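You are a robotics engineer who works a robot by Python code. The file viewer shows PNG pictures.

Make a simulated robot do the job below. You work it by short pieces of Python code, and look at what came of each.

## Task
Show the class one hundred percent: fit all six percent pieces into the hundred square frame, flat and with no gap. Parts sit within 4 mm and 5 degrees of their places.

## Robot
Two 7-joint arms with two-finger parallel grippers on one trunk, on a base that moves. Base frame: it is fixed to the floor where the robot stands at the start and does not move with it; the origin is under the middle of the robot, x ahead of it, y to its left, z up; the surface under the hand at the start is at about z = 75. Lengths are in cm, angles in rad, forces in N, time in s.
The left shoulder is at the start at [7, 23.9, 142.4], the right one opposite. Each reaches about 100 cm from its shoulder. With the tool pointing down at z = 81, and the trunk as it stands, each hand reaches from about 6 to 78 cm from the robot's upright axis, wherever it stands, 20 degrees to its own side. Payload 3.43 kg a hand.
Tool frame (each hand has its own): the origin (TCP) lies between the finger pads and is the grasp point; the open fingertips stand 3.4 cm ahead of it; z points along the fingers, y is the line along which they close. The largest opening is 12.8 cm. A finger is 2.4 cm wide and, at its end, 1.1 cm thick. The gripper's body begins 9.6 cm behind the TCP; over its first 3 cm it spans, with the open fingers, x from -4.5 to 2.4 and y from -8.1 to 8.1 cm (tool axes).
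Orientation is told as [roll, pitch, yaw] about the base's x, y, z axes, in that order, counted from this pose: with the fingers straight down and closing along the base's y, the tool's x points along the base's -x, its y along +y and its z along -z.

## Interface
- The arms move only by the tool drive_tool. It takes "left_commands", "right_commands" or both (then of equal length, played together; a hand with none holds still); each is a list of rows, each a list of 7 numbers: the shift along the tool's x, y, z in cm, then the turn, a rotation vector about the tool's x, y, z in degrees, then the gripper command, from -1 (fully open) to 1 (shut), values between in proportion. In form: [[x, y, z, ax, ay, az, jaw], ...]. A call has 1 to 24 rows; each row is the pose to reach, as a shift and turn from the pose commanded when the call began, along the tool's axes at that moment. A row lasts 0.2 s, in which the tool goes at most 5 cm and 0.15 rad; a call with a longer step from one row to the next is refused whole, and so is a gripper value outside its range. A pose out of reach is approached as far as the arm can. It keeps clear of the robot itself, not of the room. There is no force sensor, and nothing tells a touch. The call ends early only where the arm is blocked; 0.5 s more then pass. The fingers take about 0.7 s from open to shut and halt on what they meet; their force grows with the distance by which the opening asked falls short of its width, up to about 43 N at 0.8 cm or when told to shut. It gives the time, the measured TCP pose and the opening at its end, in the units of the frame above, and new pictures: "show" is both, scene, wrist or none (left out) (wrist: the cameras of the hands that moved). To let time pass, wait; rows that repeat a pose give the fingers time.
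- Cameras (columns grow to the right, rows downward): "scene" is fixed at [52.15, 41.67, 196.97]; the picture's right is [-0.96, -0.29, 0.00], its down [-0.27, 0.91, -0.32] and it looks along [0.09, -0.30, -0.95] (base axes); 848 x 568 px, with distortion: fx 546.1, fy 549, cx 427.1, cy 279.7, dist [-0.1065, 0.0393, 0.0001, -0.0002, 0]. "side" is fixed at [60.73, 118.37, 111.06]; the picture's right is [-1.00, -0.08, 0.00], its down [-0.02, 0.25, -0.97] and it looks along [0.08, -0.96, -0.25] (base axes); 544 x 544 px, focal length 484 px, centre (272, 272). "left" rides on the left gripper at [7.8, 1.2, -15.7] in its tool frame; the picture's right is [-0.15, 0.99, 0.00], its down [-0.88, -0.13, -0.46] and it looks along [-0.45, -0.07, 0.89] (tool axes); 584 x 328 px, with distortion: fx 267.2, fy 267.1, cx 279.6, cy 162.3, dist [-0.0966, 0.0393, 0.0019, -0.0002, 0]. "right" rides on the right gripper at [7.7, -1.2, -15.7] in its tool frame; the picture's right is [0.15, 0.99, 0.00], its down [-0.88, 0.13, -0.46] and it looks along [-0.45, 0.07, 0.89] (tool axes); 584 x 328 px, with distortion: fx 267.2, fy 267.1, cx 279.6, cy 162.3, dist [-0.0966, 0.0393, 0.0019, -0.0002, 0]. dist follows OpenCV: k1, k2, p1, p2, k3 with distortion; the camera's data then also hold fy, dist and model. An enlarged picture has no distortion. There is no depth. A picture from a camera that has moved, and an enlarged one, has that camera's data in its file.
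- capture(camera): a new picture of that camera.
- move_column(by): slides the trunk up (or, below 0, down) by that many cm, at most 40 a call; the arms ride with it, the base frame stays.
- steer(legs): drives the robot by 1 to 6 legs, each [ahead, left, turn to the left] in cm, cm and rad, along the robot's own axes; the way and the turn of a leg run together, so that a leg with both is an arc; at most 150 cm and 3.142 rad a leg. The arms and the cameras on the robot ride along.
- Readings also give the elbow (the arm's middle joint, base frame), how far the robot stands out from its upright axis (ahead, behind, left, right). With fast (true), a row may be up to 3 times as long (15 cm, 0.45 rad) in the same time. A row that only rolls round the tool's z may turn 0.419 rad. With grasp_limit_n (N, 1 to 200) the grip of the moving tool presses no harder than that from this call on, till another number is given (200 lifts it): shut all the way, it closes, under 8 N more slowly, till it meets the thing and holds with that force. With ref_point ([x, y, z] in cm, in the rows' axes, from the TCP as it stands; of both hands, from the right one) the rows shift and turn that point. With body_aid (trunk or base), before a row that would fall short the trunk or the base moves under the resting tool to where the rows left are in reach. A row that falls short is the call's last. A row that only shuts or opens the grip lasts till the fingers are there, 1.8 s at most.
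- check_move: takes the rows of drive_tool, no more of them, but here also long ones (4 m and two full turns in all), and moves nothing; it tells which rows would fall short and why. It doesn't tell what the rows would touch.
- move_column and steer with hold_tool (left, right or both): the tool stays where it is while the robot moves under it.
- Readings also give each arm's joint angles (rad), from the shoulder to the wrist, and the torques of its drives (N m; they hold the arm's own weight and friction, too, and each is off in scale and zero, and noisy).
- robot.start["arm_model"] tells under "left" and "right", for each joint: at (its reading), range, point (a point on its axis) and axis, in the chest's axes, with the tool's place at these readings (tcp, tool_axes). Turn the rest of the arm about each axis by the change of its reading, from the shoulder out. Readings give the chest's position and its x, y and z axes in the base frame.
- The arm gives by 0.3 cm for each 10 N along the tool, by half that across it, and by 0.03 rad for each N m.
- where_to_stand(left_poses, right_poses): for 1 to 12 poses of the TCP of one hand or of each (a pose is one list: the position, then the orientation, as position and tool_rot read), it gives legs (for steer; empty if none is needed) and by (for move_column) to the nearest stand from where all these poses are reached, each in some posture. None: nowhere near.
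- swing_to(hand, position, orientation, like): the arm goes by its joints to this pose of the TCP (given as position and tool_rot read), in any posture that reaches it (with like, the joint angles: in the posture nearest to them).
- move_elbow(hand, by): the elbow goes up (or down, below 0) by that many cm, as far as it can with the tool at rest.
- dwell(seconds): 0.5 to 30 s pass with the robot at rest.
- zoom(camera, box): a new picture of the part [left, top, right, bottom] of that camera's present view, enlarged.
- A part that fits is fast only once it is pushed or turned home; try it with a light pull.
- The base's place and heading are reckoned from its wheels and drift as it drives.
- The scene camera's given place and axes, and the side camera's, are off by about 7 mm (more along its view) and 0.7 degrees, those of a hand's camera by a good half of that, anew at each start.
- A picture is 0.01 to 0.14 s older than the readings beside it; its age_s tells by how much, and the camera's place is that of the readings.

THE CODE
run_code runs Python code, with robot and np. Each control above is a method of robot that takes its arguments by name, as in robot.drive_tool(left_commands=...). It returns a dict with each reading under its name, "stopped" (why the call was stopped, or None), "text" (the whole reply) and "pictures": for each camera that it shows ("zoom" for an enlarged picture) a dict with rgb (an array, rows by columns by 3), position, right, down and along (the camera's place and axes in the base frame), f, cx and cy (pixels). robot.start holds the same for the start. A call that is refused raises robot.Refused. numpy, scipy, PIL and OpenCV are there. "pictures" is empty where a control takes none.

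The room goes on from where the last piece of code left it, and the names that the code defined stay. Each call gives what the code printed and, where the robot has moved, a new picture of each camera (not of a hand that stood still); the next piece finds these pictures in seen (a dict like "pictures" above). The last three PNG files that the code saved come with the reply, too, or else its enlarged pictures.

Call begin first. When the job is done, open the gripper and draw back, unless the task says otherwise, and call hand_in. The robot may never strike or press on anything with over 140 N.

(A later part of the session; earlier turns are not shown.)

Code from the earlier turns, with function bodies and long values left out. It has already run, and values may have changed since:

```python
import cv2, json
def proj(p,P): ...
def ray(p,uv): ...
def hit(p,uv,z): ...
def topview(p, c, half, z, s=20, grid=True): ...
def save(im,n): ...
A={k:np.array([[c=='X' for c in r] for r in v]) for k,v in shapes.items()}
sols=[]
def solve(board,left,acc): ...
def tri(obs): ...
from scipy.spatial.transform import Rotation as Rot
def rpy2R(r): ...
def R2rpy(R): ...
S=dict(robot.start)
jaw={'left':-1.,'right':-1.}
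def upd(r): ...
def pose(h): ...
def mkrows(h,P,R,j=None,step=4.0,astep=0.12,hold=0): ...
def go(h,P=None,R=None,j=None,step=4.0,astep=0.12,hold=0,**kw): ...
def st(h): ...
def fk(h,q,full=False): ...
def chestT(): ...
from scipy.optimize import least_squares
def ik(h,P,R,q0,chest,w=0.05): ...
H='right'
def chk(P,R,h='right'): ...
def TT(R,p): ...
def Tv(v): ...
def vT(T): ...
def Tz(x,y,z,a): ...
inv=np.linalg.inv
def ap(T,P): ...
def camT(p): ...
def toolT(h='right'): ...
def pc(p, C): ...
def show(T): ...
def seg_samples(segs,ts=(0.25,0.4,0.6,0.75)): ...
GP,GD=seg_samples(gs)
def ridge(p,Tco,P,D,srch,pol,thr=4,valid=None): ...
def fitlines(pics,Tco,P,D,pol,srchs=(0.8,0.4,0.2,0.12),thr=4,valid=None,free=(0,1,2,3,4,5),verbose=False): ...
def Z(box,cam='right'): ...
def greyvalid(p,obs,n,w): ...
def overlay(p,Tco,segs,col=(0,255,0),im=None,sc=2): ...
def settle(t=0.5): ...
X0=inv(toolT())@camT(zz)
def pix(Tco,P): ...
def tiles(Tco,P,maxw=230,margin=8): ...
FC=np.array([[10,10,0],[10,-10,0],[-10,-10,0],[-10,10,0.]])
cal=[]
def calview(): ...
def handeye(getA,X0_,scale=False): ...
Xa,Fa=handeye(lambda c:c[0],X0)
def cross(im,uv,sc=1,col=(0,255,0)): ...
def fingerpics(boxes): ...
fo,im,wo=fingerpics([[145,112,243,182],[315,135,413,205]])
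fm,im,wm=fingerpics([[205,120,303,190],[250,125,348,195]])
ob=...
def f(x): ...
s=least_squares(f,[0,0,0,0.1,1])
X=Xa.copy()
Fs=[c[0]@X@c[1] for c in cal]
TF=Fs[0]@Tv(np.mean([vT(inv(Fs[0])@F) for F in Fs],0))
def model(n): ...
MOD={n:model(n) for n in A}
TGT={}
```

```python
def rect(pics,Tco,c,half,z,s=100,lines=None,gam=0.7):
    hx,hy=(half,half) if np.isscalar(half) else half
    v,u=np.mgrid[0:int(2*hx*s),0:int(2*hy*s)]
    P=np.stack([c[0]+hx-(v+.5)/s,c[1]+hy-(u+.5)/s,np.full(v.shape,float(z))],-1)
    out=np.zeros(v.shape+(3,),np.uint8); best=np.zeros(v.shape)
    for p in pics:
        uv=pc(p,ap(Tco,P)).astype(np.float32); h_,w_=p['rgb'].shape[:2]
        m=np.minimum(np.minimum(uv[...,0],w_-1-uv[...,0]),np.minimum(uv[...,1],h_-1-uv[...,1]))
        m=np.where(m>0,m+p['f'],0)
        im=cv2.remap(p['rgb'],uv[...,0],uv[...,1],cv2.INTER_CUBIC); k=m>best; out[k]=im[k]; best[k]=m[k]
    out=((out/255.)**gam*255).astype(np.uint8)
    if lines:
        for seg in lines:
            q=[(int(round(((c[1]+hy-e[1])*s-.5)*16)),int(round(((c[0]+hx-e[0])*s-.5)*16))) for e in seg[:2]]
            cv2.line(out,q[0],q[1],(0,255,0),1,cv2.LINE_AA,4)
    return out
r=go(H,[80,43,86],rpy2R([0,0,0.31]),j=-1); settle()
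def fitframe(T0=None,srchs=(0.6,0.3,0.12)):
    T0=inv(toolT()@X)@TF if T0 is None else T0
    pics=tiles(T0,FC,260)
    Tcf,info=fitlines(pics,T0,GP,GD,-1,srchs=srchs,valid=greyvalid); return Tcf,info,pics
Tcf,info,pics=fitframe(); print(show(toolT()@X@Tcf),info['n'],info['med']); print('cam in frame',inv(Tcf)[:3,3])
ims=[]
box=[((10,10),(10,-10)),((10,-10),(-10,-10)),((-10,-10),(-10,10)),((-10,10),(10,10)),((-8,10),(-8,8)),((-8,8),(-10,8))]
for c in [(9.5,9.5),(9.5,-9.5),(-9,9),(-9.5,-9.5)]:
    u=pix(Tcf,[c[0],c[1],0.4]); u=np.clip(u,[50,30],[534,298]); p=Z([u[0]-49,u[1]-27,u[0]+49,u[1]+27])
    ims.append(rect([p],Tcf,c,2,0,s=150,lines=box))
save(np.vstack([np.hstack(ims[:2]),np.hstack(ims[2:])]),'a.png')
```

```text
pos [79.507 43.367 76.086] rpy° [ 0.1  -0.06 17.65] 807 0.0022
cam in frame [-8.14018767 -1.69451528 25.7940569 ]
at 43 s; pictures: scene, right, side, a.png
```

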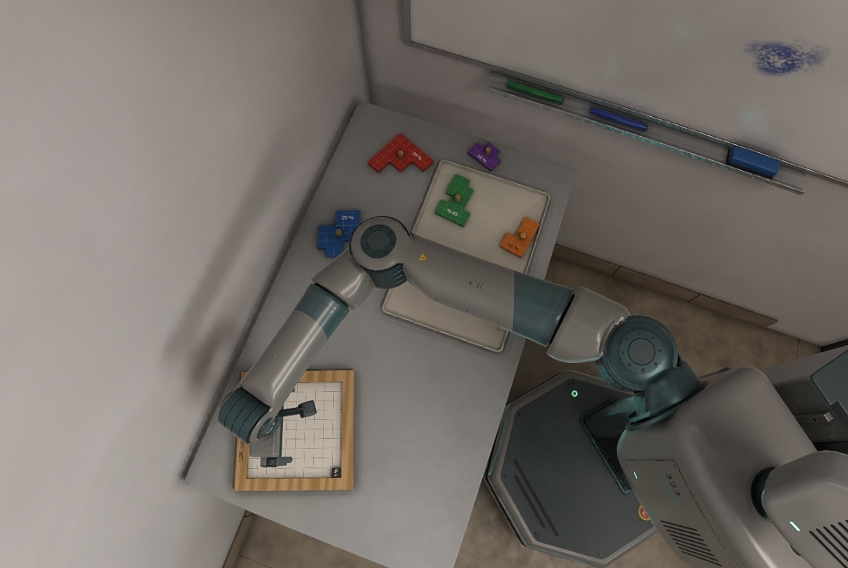

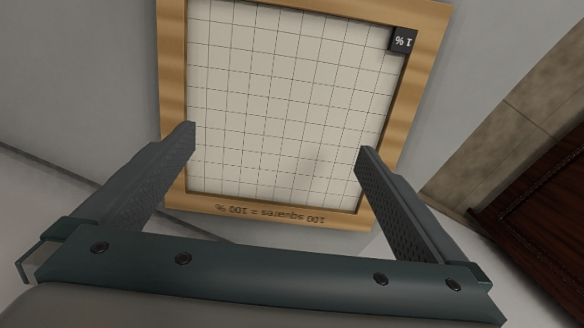

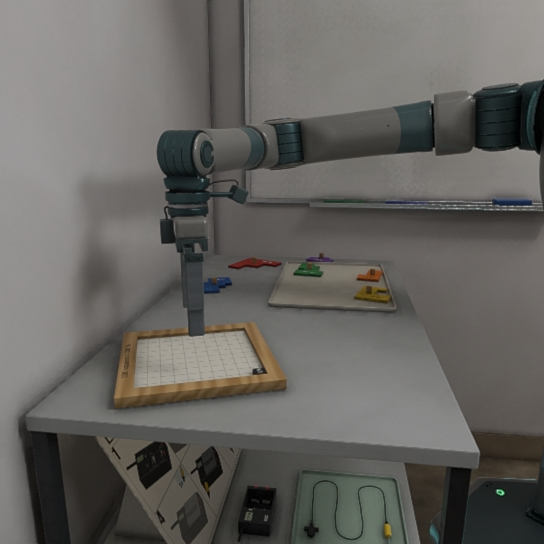

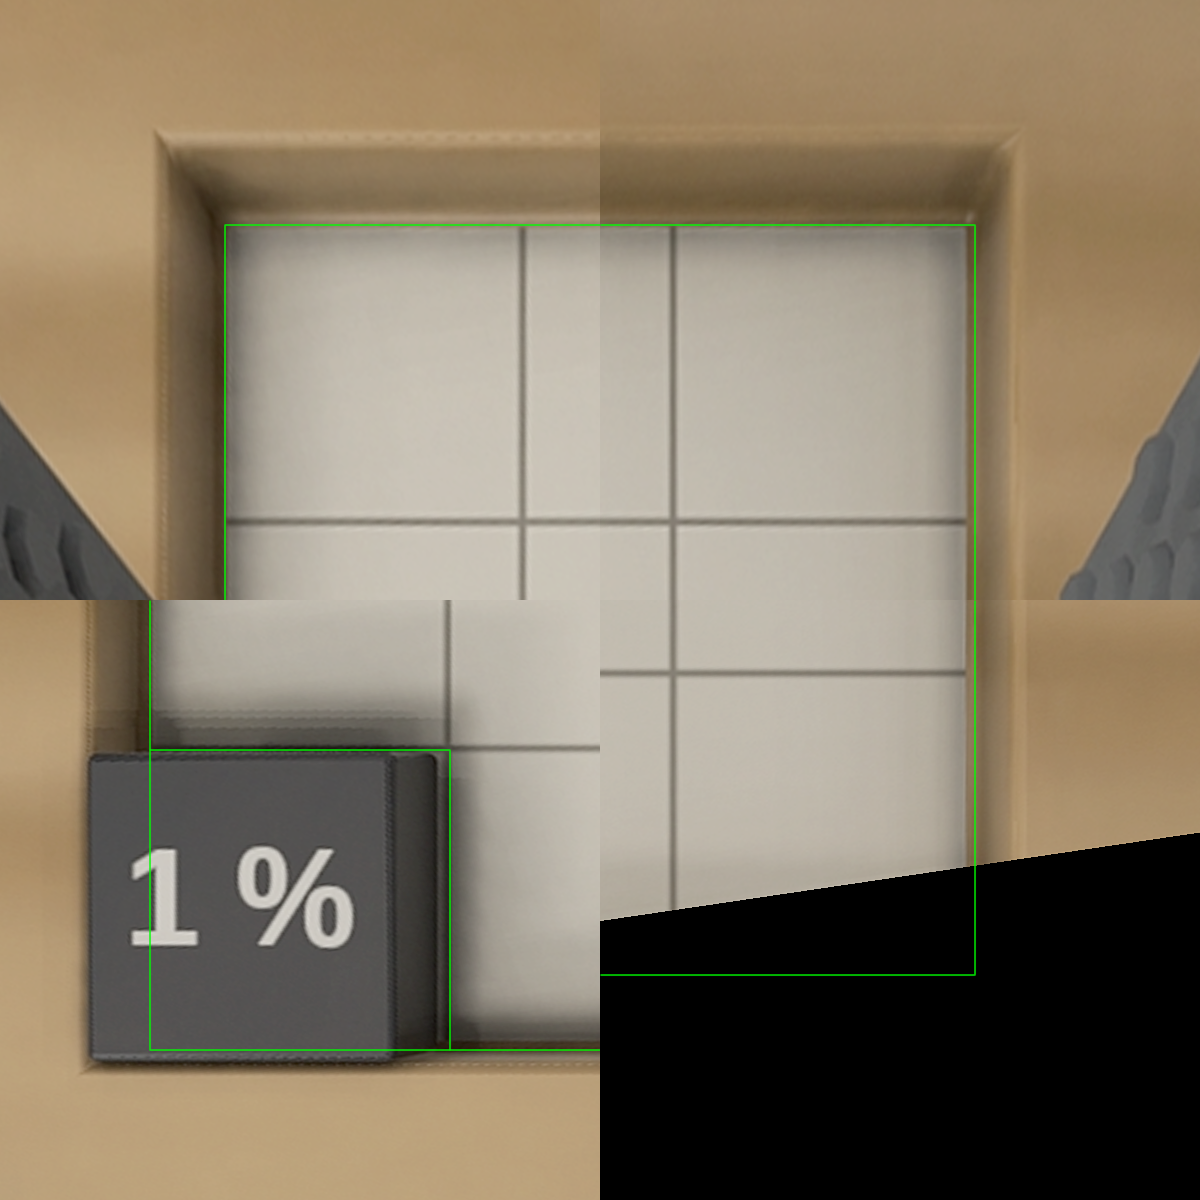

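```python
for P,y in [([78,35,91],0.1),([76,8,91],-0.5),([75,-20,89],-0.9)]:
    r=go(H,P,rpy2R([0,0,y])); st(H)
    if r['stopped']: break
settle()
```

```text
right [78.05, 35.31, 90.86] [0.006, -0.001, 0.1] w 12.78 q [1.403, 1.201, -1.393, 1.707, 1.511, -1.593, 1.189] elbow [64.93, 3.51, 113.71] t 44.3
right [76.14, 7.71, 91.4] [0.001, 0.004, -0.499] w 12.78 q [1.285, 1.77, -1.368, 1.836, 1.606, -1.477, 1.356] elbow [51.33, -15.77, 118.0] t 46.5
right [75.04, -20.07, 88.94] [-0.004, -0.004, -0.9] w 12.78 q [1.302, 2.035, -1.597, 1.407, 1.731, -1.328, 1.038] elbow [41.87, -21.51, 120.16] t 48.4
at 49 s; pictures: scene, right, side
```

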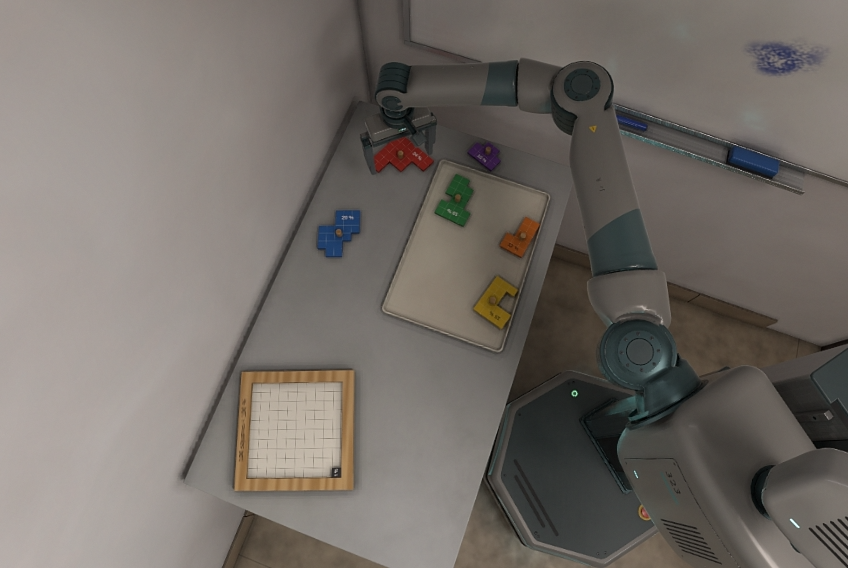

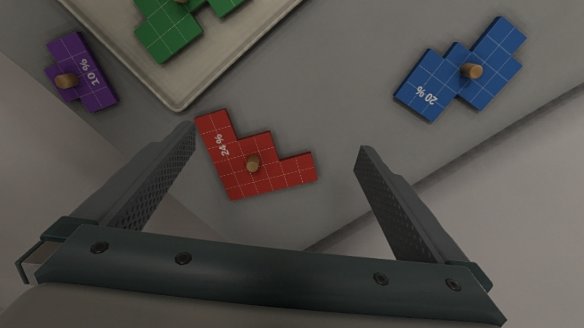

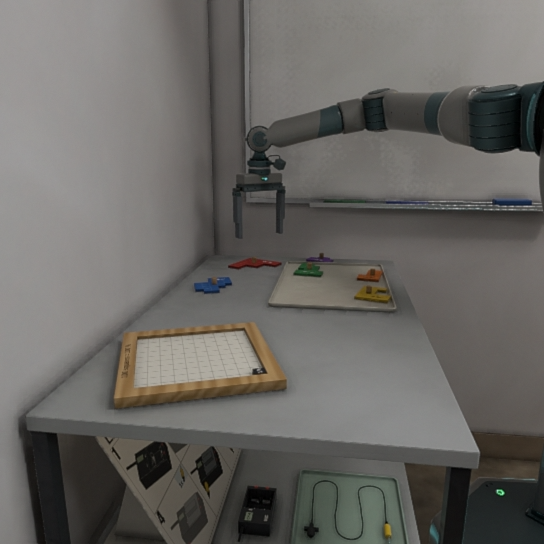

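```python
HUE=dict(red=2,blue=107,green=64,purple=137,orange=12,yellow=22)
def cmask(rgb,n):
    hsv=cv2.cvtColor(np.ascontiguousarray(rgb),cv2.COLOR_RGB2HSV).astype(int); dh=np.abs((hsv[...,0]-HUE[n]+90)%180-90)
    tol=dict(red=6,orange=5,yellow=6).get(n,14); smin=dict(red=150,orange=180,yellow=175).get(n,100)
    return (dh<=tol)&(hsv[...,1]>smin)&(hsv[...,2]>25)
def cellpts(n,k=4):
    o=(np.arange(k)+.5)/k*2
    return np.array([(-2*r-a,-2*c-b,0) for r,c in np.argwhere(A[n]) for a in o for b in o])
def coarse(n,pics,Twc,c,z):
    s=10; im=rect(pics,inv(Twc),c,11,z,s=s,gam=1); m=cmask(im,n).astype(np.uint8)
    m=cv2.morphologyEx(m,cv2.MORPH_CLOSE,np.ones((3,3),np.uint8)).astype(np.float32)*2-0.7
    P=cellpts(n,30); cen=P.mean(0); best=None
    for a in np.radians(np.arange(0,360,2)):
        Q=(P-cen)@Rot.from_euler('z',a).as_matrix().T
        t=np.zeros((181,181),np.float32); t[np.round(90-Q[:,0]*s).astype(int),np.round(90-Q[:,1]*s).astype(int)]=1
        res=cv2.matchTemplate(m,t,cv2.TM_CCORR); _,mx,_,loc=cv2.minMaxLoc(res)
        if best is None or mx>best[0]: best=(mx,a,loc)
    _,a,(u,v)=best
    return Tz(c[0]+11-(v+90.5)/s,c[1]+11-(u+90.5)/s,z,a)@Tz(*(-cen),0)
LP={n:seg_samples(MOD[n][0],(0.2,0.35,0.5,0.65,0.8)) for n in A}
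def colvalid(n):
    def v(p,obs,nn,w):
        m=p.get('_m'+n)
        if m is None: m=p['_m'+n]=cmask(p['rgb'],n)
        ok=np.ones(len(obs),bool)
        for sg in(-1.2,1.2,-1.8,1.8):
            q=np.round(obs+sg*nn*w).astype(int); ok&=m[np.clip(q[:,1],0,m.shape[0]-1),np.clip(q[:,0],0,m.shape[1]-1)]
        return ok
    return v
def outpts(n): return np.array([s[0] for s in MOD[n][1]]+[s[1] for s in MOD[n][1]],float)
def fitpiece(n,T0,pics=None,srchs=(0.6,0.3,0.15,0.1),maxw=170):
    if pics is None: pics=tiles(T0,outpts(n),maxw)
    if srchs[0]>0.25: T0,_=fitlines(pics,T0,*LP[n],1,srchs=srchs[:1],valid=colvalid(n),free=(0,1,5))
    T,info=fitlines(pics,T0,*LP[n],1,srchs=srchs,valid=colvalid(n)); return T,info,pics
def findpiece(n,c,z=76.0):
    Twc=toolT()@X
    pics=tiles(inv(Twc),[[c[0]+a,c[1]+b,z] for a in(-8,8) for b in(-8,8)],400)
    T0=inv(Twc)@coarse(n,pics,Twc,c,z)
    T,info,pics=fitpiece(n,T0); print(n,'coarse',show(Twc@T0),'\n  fine',show(Twc@T),info['n'],info['med'])
    return T,info,pics
def pview(n,pics,T,z=0,s=70,extra=[]):
    h,w=A[n].shape
    return rect(pics,T,(-h,-w),(h+1,w+1),z,s=s,lines=[x[:2] for x in MOD[n][1]]+extra)
Tcp,info,pics=findpiece('red',(78.5,-26.5))
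save(pview('red',pics,Tcp),'a.png'); print('cam in piece',inv(Tcp)[:3,3])
V={'red':[(Tcp,pics)]}; TP={'red':toolT()@X@Tcp}
```

```text
red coarse pos [ 84.859 -22.205  76.   ] rpy° [ -0.   0. -26.] 
  fine pos [ 85.137 -22.706  75.454] rpy° [  0.05   0.03 -26.92] 225 0.001
cam in piece [-18.41999164   0.46178792  29.19070294]
at 49 s; pictures: a.png
```

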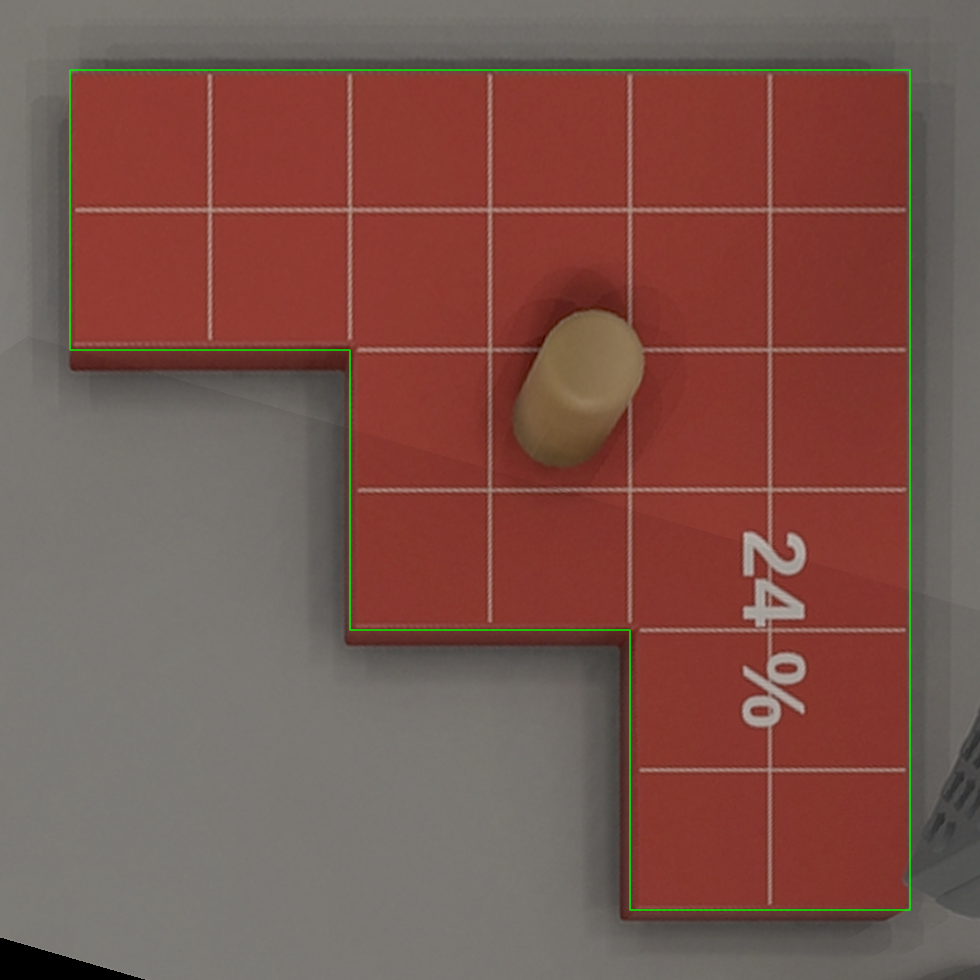

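```python
KN={'red':np.array([-5,-7,0.])}
kn=ap(TP['red'],KN['red']); print(kn)
Rg=rpy2R([0,0,-1.0])
print(chk(kn+[0,0,3.8],Rg))
r=go(H,kn+[0,0,8],Rg); settle(); st(H)
Tcp,info,pics=fitpiece('red',inv(toolT()@X)@TP['red']); print(show(toolT()@X@Tcp),info['n'],info['med'],inv(Tcp)[:3,3])
ims=[]
for c in [(-1,-1),(-1,-11),(-4,-4),(-8,-8)]:
    u=pix(Tcp,[c[0],c[1],0]); u=np.clip(u,[50,30],[534,298]); p=Z([u[0]-49,u[1]-27,u[0]+49,u[1]+27])
    im=rect([p],Tcp,c,1.5,0,s=200)
    for s_ in MOD['red'][1]:
        for t in np.linspace(0,1,9):
            e=np.array(s_[0])*(1-t)+np.array(s_[1])*t
            cv2.circle(im,(int(round((c[1]+1.5-e[1])*200-.5)),int(round((c[0]+1.5-e[0])*200-.5))),1,(0,255,0),-1)
    ims.append(im)
save(np.vstack([np.hstack(ims[:2]),np.hstack(ims[2:])]),'a.png')
```

```text
[ 77.50922204 -26.68340826  75.4509588 ]
every row is in reach
right [77.51, -26.54, 83.49] [-0.001, 0.001, -1.002] w 12.78 q [1.372, 1.922, -1.812, 1.068, 1.848, -1.234, 0.88] elbow [46.03, -19.7, 117.41] t 50.6
pos [ 85.147 -22.657  75.549] rpy° [  0.15  -0.01 -26.94] 241 0.001 [-12.8848155   -3.47988426  23.73494359]
at 51 s; pictures: scene, right, side, a.png
```

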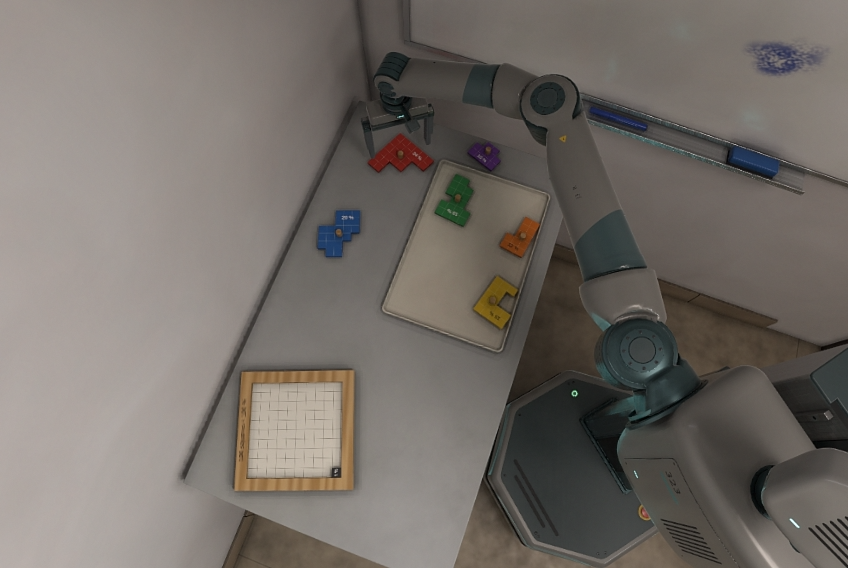

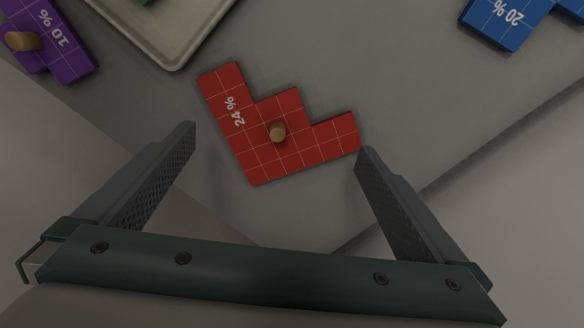

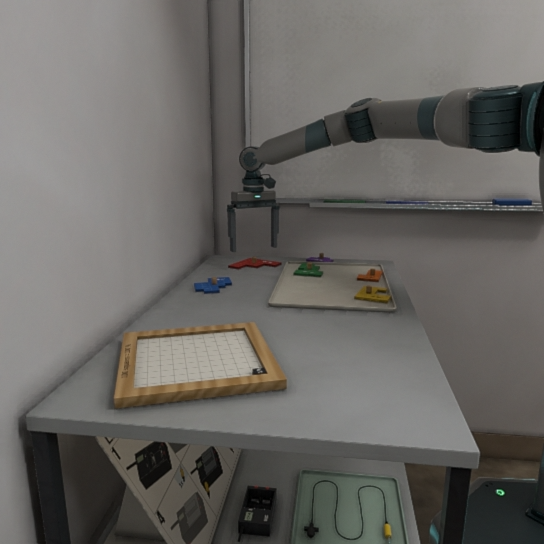

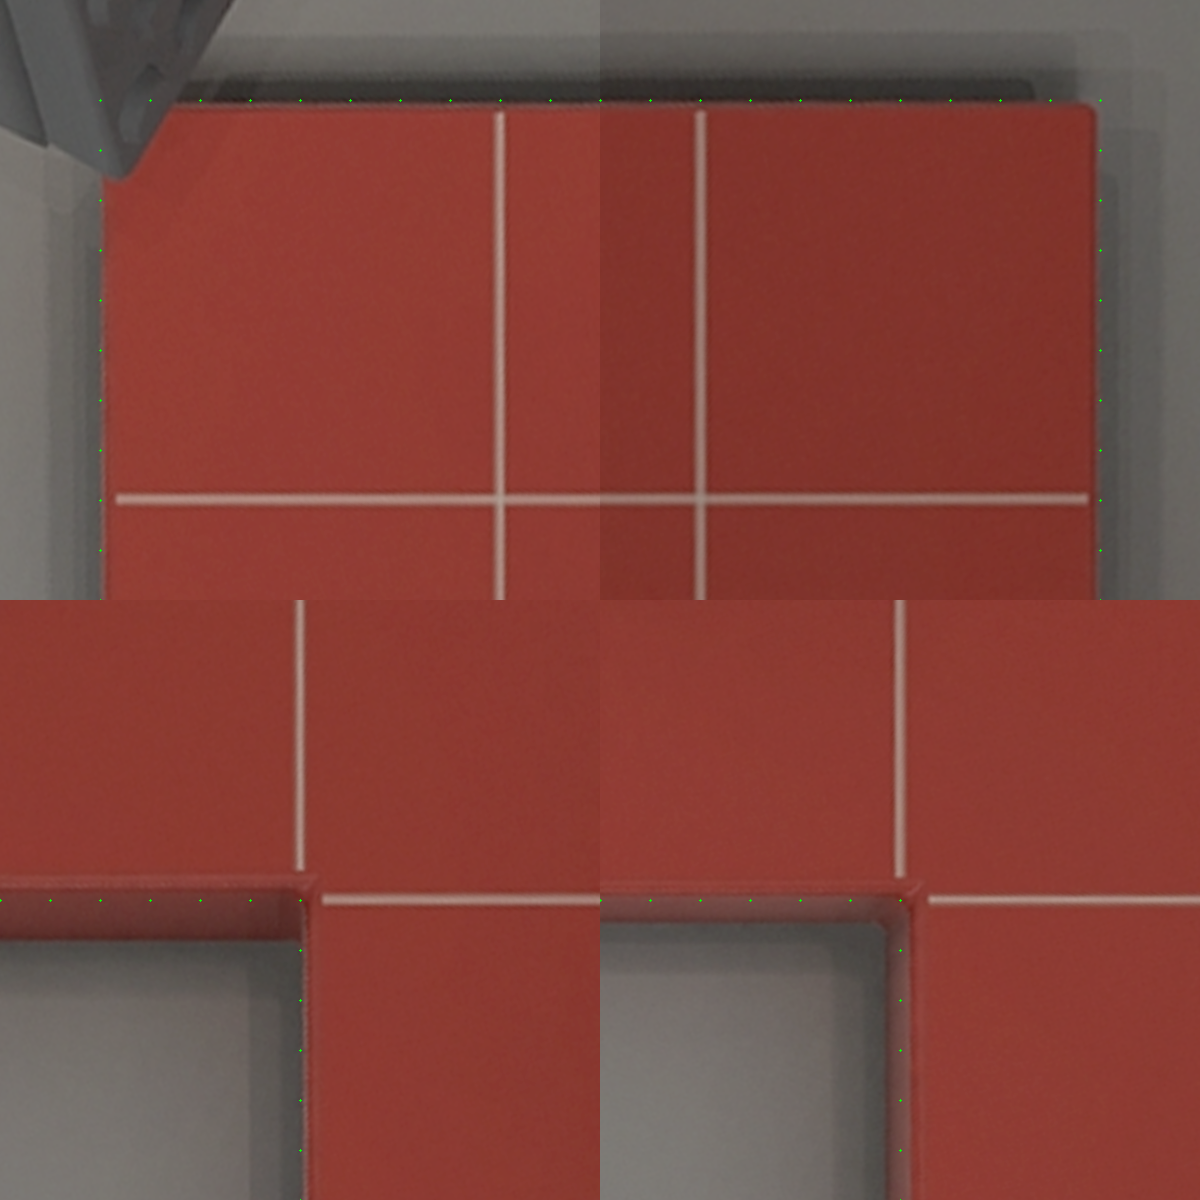

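```python
def delta(D,j=None,n=1,hold=1,**kw):
    v=vT(D); j=jaw[H] if j is None else j
    n=max(n,int(np.ceil(max(np.linalg.norm(v[:3])/3,np.linalg.norm(v[3:])/0.1))))
    rows=[[float(x) for x in [*(v[:3]*i/n),*np.degrees(v[3:]*i/n),j]] for i in range(1,n+1)]
    r=upd(robot.drive_tool(right_commands=rows+[rows[-1]]*hold,**kw)); jaw[H]=j
    return r
def graspgoal(n,Tcp,up,tilt=0.0):
    Ttp=X@Tcp; Tpt=inv(Ttp)
    yv=Tpt[:3,1]; yaw=np.arctan2(-yv[0],yv[1])
    R=rpy2R([0,-tilt,yaw]); tip=KN[n]+[0,0,up+1.2*abs(np.sin(tilt))]
    return Ttp@TT(R,tip-3.4*R[:,2])
def fmt(D):
    v=vT(D); return 'd %s r° %s'%(v[:3].round(3),np.degrees(v[3:]).round(2))
def servo_grasp(n,Tcp,up,tilt=0.0,j=None,nrows=1):
    D=graspgoal(n,Tcp,up,tilt); r=delta(D,j=j,n=nrows); settle()
    T0=inv(X)@inv(D)@X@Tcp
    Tcp,info,pics=fitpiece(n,T0)
    print('moved',fmt(D),'| left',fmt(graspgoal(n,Tcp,up,tilt)),info['n'],info['med'],S['right_position'],S['right_width'])
    return Tcp,pics
Tcp,pics=servo_grasp('red',Tcp,2.6,j=0.5,nrows=4)
Tcp,pics=servo_grasp('red',Tcp,0.35,nrows=4)
save(Z([190,70,370,200])['rgb'],'a.png')
```

```text
moved d [-0.091 -0.055  1.961] r° [-0.19  0.01  0.  ] | left d [-0.056  0.111 -0.104] r° [-0.02  0.    0.  ] 198 0.0013 [77.24, -26.75, 81.36] 3.19
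moved d [-0.056  0.112  2.146] r° [-0.02  0.    0.  ] | left d [ 0.02  -0.072  0.022] r° [ 0.    0.03 -0.  ] 171 0.001 [77.55, -26.65, 79.25] 3.19
at 54 s; pictures: scene, right, side, a.png
```

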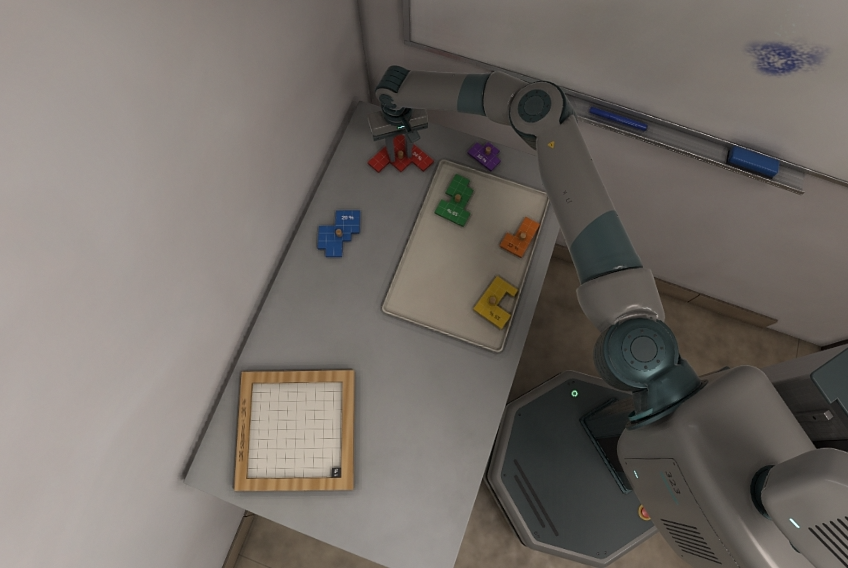

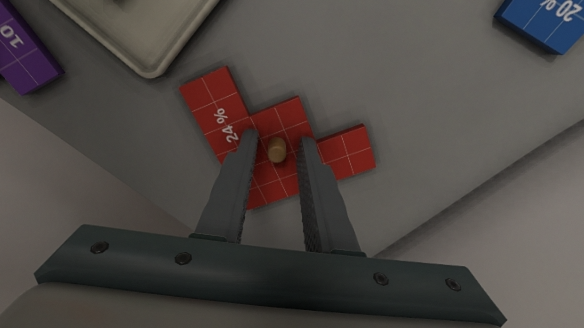

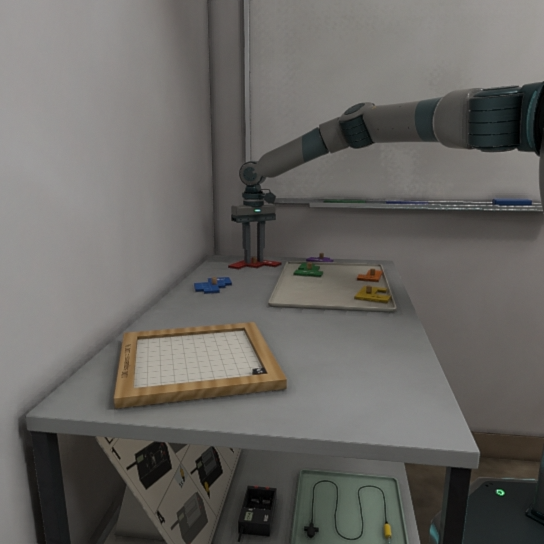

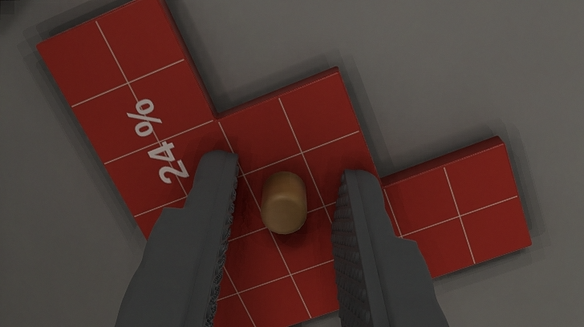

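```python
def inhand(n,Tcp):
    Tcp,info,pics=fitpiece(n,Tcp,srchs=(0.4,0.2,0.1)); Ttp=X@Tcp
    print('knob in tool',ap(Ttp,KN[n]).round(3),'normal',np.degrees(Ttp[:2,2]).round(2),'yaw',np.degrees(np.arctan2(Ttp[1,0],Ttp[0,0])).round(2),info['n'],info['med'],'w',S['right_width'])
    return Tcp,pics
Tcp,pics=inhand('red',Tcp)
r=delta(np.eye(4),j=1,hold=2,grasp_limit_n=20); settle()
Tcp,pics=inhand('red',Tcp)
r=delta(Tz(0,0,-3,0),n=4); settle()
Tcp,pics=inhand('red',Tcp); st(H)
save(Z([190,70,370,200])['rgb'],'a.png')
```

```text
knob in tool [ 0.021 -0.073  3.775] normal [0.   0.01] yaw 149.54 169 0.0011 w 3.19
knob in tool [ 0.021 -0.001  3.742] normal [-0.    0.07] yaw 149.72 126 0.0012 w 1.28
knob in tool [0.023 0.    3.739] normal [-0.05  0.04] yaw 149.72 125 0.0013 w 1.28
right [77.59, -26.71, 82.2] [0.004, -0.001, -1.001] w 1.28 q [1.401, 1.913, -1.857, 1.052, 1.857, -1.211, 0.867] elbow [46.02, -19.6, 116.47] t 58.6
at 59 s; pictures: scene, right, side, a.png
```

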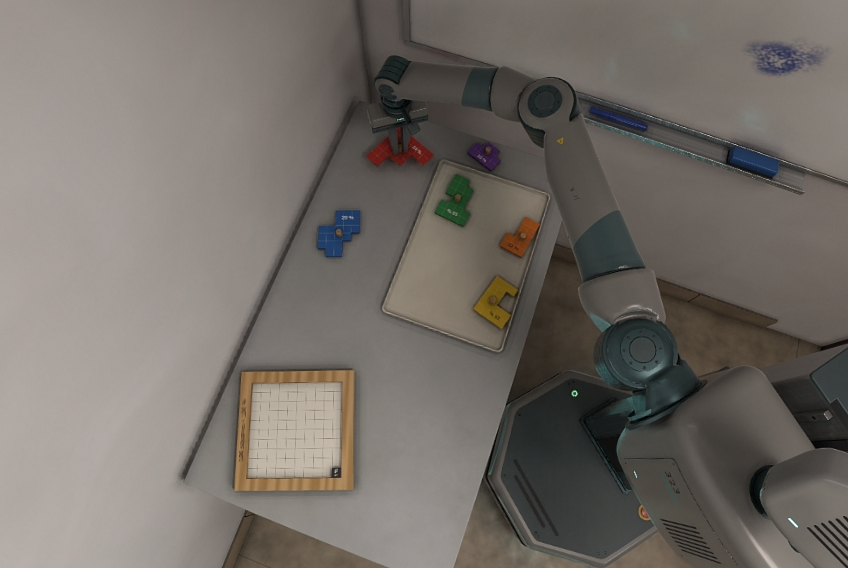

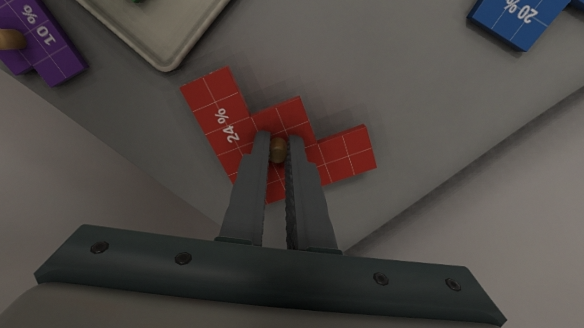

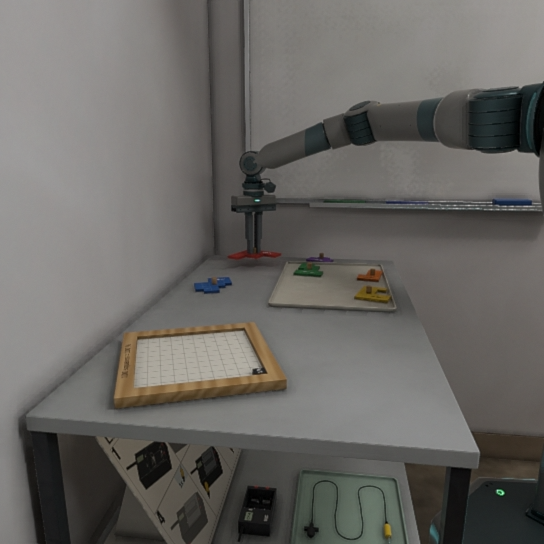

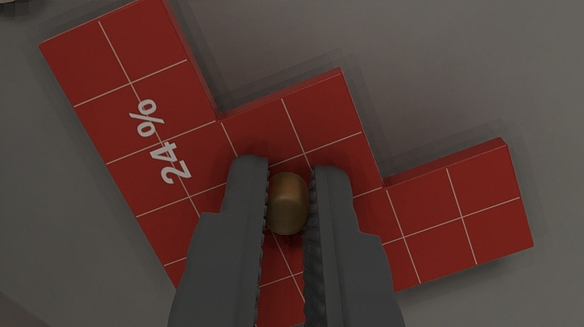

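```python
TH=0.8
def placepose(n,Tcp,up): return TF@Tz(0,0,TH+up,0)@TGT[n]@inv(X@Tcp)
G=placepose('red',Tcp,3); print(G[:3,3],R2rpy(G[:3,:3]))
def path(wps,step=3.5,astep=0.1):
    for P,R in wps:
        c=chk(P,R)
        if 'every row' not in c: print('NOT in reach',P,c); return False
        r=go(H,P,R,step=step,astep=astep); st(H)
        if r['stopped']: return False
    return True
ok=path([([77,-24,87],rpy2R([0,0,-1.0])),([77,10,87],rpy2R([0,0,0.1])),([G[0,3]-1,G[1,3]-1,87],G[:3,:3]),(G[:3,3],G[:3,:3])])
settle()
def measure(n,Tcp,Tcf0=None,srch=0.5):
    Tcf0=inv(toolT()@X)@TF if Tcf0 is None else Tcf0
    pics=tiles(Tcf0,FC,200)
    Tcf,fi=fitlines(pics,Tcf0,GP,GD,-1,srchs=(srch,0.25,0.12),valid=greyvalid)
    Tcp,pi,pp=fitpiece(n,Tcp,srchs=(0.3,0.15,0.1))
    return Tcf,Tcp,fi,pi,pics+pp
def report(n,Tcf,Tcp):
    E=inv(Tcf)@Tcp; k=ap(E,KN[n]); k0=ap(TGT[n],KN[n]); Rr=np.degrees(Rot.from_matrix(E[:3,:3]@TGT[n][:3,:3].T).as_rotvec())
    d=ap(E,outpts(n))-ap(TGT[n],outpts(n))
    print('%s: knob err %s top z %.3f rot° %s worst xy %.3f z %.2f..%.2f'%(n,(k-k0)[:2].round(3),k[2],Rr.round(2),np.abs(d[:,:2]).max(),d[:,2].min(),d[:,2].max()))
    return np.abs(d[:,:2]).max()
Tcf,Tcp,fi,pi,pics=measure('red',Tcp); print(fi['n'],fi['med'],pi['n'],pi['med'],show(toolT()@X@Tcf)); report('red',Tcf,Tcp)
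```

```text
[82.72022446 49.71347408 83.59649068] [ 0.00087637 -0.00154045  1.35012295]
right [76.88, -24.06, 86.96] [0.004, -0.001, -1.001] w 1.28 q [1.325, 1.976, -1.667, 1.208, 1.784, -1.302, 0.986] elbow [43.83, -20.55, 118.65] t 59.5
right [77.17, 10.05, 87.1] [0.004, 0.005, 0.1] w 1.28 q [1.264, 1.7, -1.44, 1.805, 1.574, -1.391, 0.791] elbow [53.53, -14.05, 116.84] t 62.5
right [81.5, 48.89, 86.74] [-0.001, -0.003, 1.351] w 1.28 q [1.408, 0.862, -1.436, 1.33, 1.464, -1.55, -0.101] elbow [67.37, 17.69, 111.55] t 65.7
right [82.72, 49.7, 83.81] [-0.001, -0.003, 1.351] w 1.28 q [1.365, 0.826, -1.438, 1.246, 1.443, -1.501, -0.145] elbow [67.34, 19.3, 110.0] t 66.6
400 0.001 123 0.0012 pos [79.49  43.484 76.237] rpy° [ 0.03  0.01 17.87]
red: knob err [-0.026 -0.062] top z 3.781 rot° [ 0.05 -0.11 -0.19] worst xy 0.079 z 3.77..3.79
at 67 s; pictures: scene, right, side, 174_zoom.png, 175_zoom.png, 176_zoom.png
```

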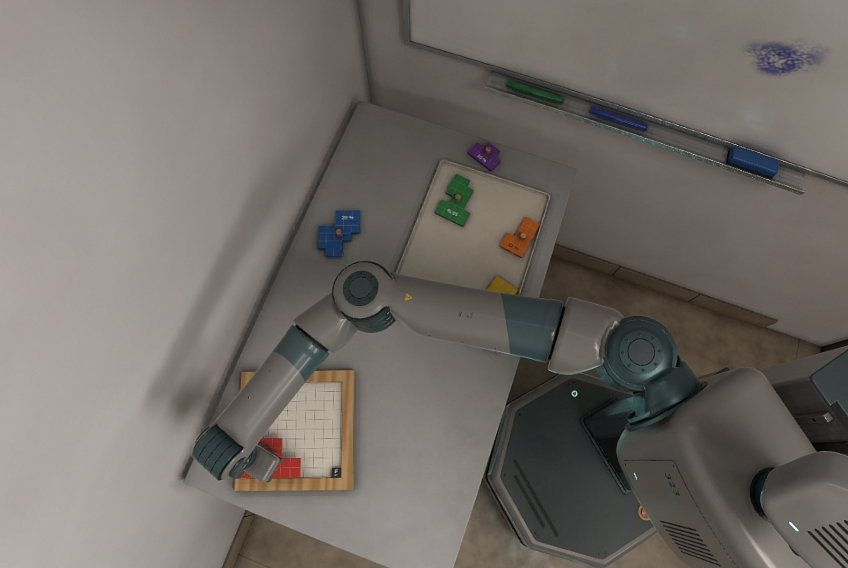

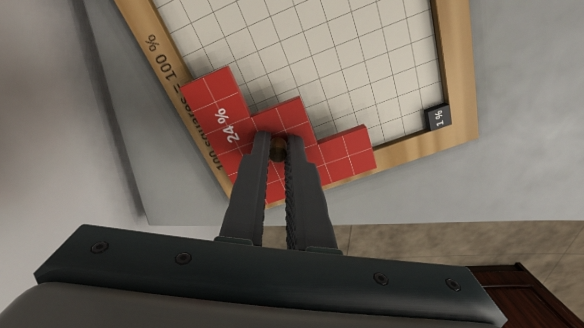

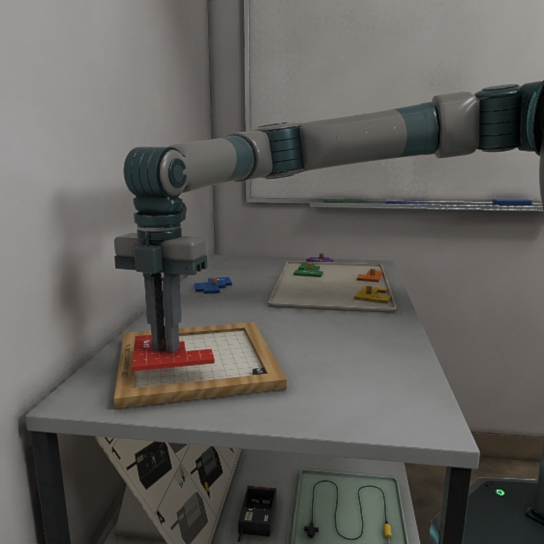

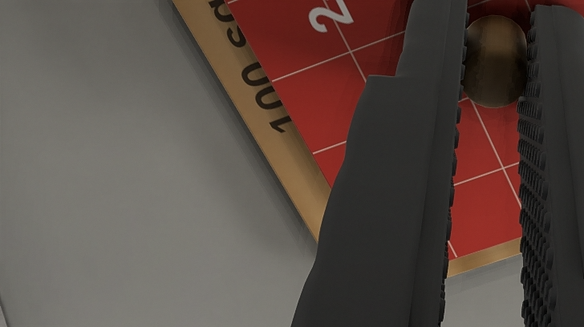

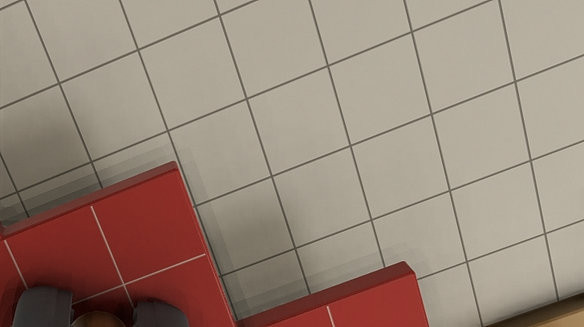

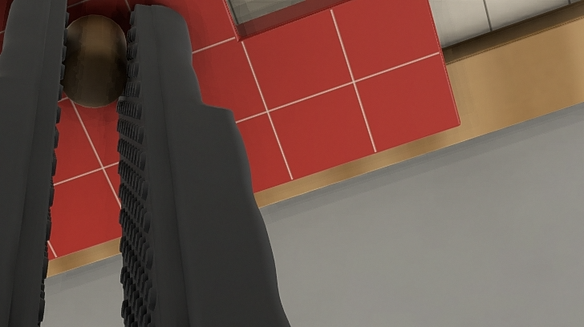

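```python
BIAS={n:np.zeros(2) for n in A}
def step_place(n,ztop,gain=1.0,nrows=2):
    global Tcf,Tcp,pics,fi,pi
    Gp=Tcf@Tz(*BIAS[n],ztop,0)@TGT[n]          # wanted piece pose, camera frame
    D=X@Gp@inv(Tcp)@inv(X)
    if gain!=1.0: D=Tv(vT(D)*np.array([gain,gain,1,gain,gain,gain]))
    r=delta(D,n=nrows); settle()
    Tcf,Tcp,fi,pi,pics=measure(n,Tcp,inv(X)@inv(D)@X@Tcf,0.35)
    print('cmd',fmt(D),'fit',fi['n'],fi['med'],pi['n'],pi['med'],'tool z',S['right_position'][2],'grip z %.3f'%ap(X@Tcp,KN[n])[2])
    return report(n,Tcf,Tcp)
step_place('red',2.3,nrows=3); step_place('red',1.95); step_place('red',1.8)
save(rect(pics,Tcf,(0,0),11,0.8,s=45),'a.png')
```

```text
cmd d [-0.069  0.006  1.482] r° [-0.07  0.09 -0.19] fit 381 0.0017 123 0.0013 tool z 82.21 grip z 3.743
red: knob err [-0.02  0.03] top z 2.411 rot° [ 0.03 -0.06  0.24] worst xy 0.050 z 2.40..2.42
cmd d [ 0.013 -0.035  0.461] r° [-0.04  0.06  0.24] fit 364 0.0014 123 0.0012 tool z 81.81 grip z 3.741
red: knob err [-0.039  0.007] top z 2.027 rot° [ 0.02  0.06 -0.24] worst xy 0.068 z 2.02..2.04
cmd d [-0.013 -0.033  0.227] r° [ 0.06 -0.01 -0.24] fit 354 0.0014 123 0.0013 tool z 81.71 grip z 3.743
red: knob err [-0.057 -0.033] top z 1.790 rot° [0.01 0.08 0.24] worst xy 0.079 z 1.78..1.80
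at 71 s; pictures: scene, right, side, a.png
```

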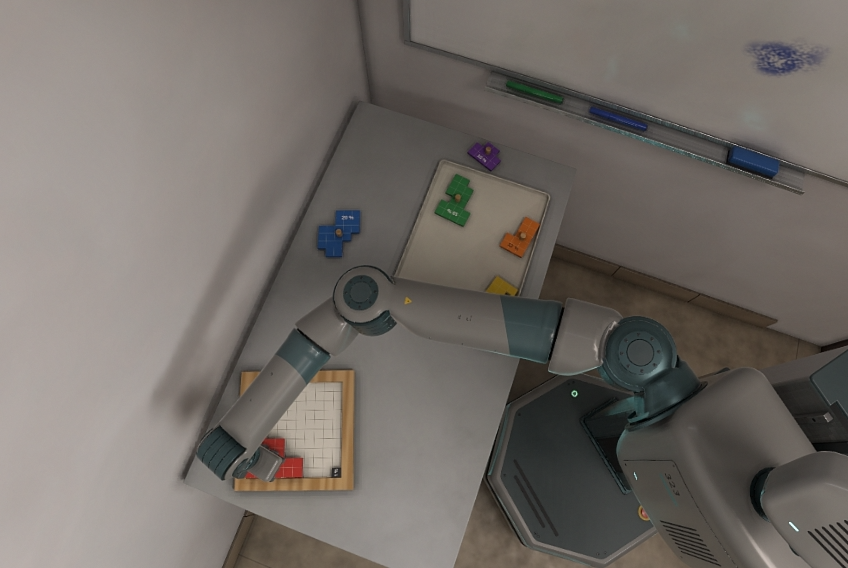

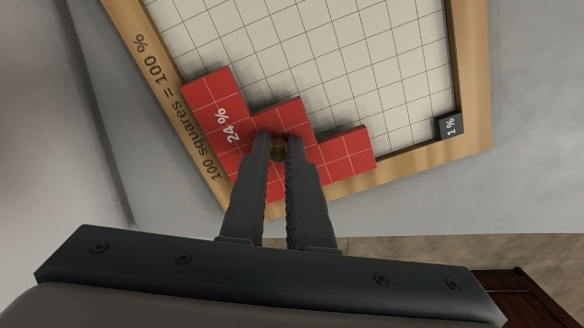

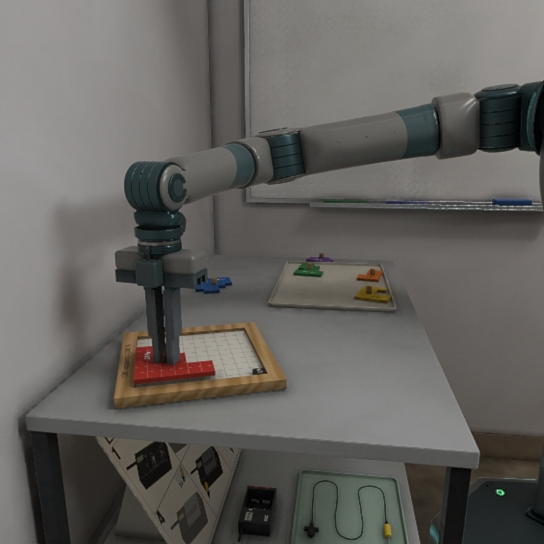

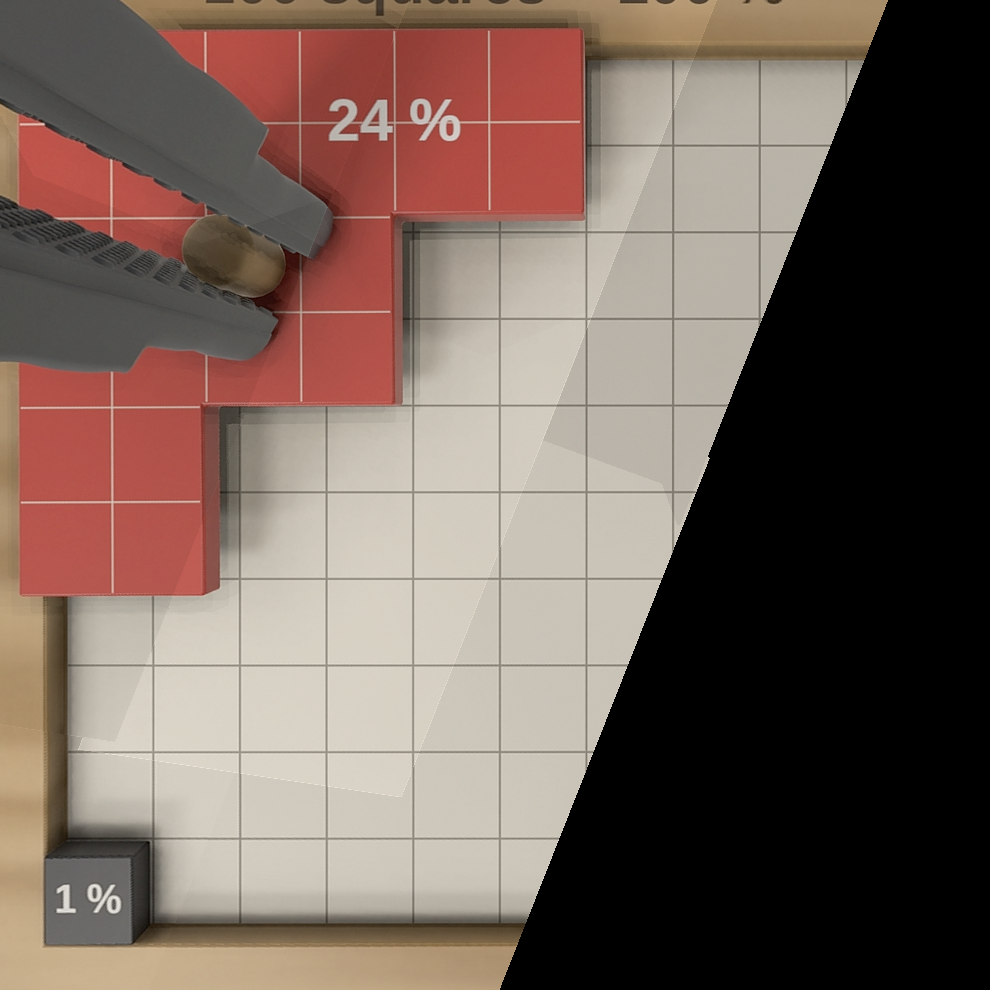

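```python
def step_place(n,ztop,gt=0.8,gr=0.5,nrows=2,gz=1.0):
    global Tcf,Tcp,pics,fi,pi
    Gp=Tcf@Tz(*BIAS[n],ztop,0)@TGT[n]
    Kc=Tcp@Tz(*KN[n],0); Kg=Gp@Tz(*KN[n],0)       # knob frames
    v=vT(inv(Kc)@Kg)*np.array([gt,gt,gz,gr,gr,gr])
    D=X@Kc@Tv(v)@inv(Kc)@inv(X)
    r=delta(D,n=nrows); settle()
    Tcf,Tcp,fi,pi,pics=measure(n,Tcp,inv(X)@inv(D)@X@Tcf,0.35)
    print('  cmd',fmt(D),'fit',fi['n'],fi['med'],pi['n'],pi['med'],'grip z %.3f'%ap(X@Tcp,KN[n])[2],S['right_joint angles'])
    return report(n,Tcf,Tcp)
for i in range(4):
    e=step_place('red',1.72)
    if e<0.03: break
save(rect(pics,Tcf,(4,4),7,0.8,s=45),'a.png')
```

```text
cmd d [-0.044 -0.024  0.07 ] r° [ 0.04 -0.02  0.12] fit 355 0.0011 123 0.0012 grip z 3.741 [1.335, 0.81, -1.438, 1.22, 1.433, -1.477, -0.166]
red: knob err [0.031 0.015] top z 1.752 rot° [-0.    0.14  0.28] worst xy 0.064 z 1.74..1.77
  cmd d [0.025 0.019 0.032] r° [ 0.06 -0.04  0.14] fit 354 0.0011 123 0.0013 grip z 3.743 [1.333, 0.812, -1.438, 1.218, 1.433, -1.477, -0.157]
red: knob err [ 0.023 -0.058] top z 1.718 rot° [-0.07  0.17 -0.26] worst xy 0.081 z 1.70..1.74
  cmd d [-0.026  0.043 -0.002] r° [ 0.06 -0.07 -0.13] fit 358 0.0012 123 0.0012 grip z 3.741 [1.333, 0.812, -1.438, 1.218, 1.433, -1.477, -0.157]
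red: knob err [ 0.02  -0.048] top z 1.721 rot° [-0.05  0.23 -0.23] worst xy 0.068 z 1.70..1.75
  cmd d [-0.02   0.039  0.001] r° [ 0.09 -0.08 -0.12] fit 353 0.0012 123 0.0013 grip z 3.743 [1.333, 0.813, -1.438, 1.229, 1.428, -1.475, -0.155]
red: knob err [-0.081  0.013] top z 1.689 rot° [-0.12 -0.07  0.11] worst xy 0.090 z 1.67..1.71
at 76 s; pictures: scene, side, a.png
```

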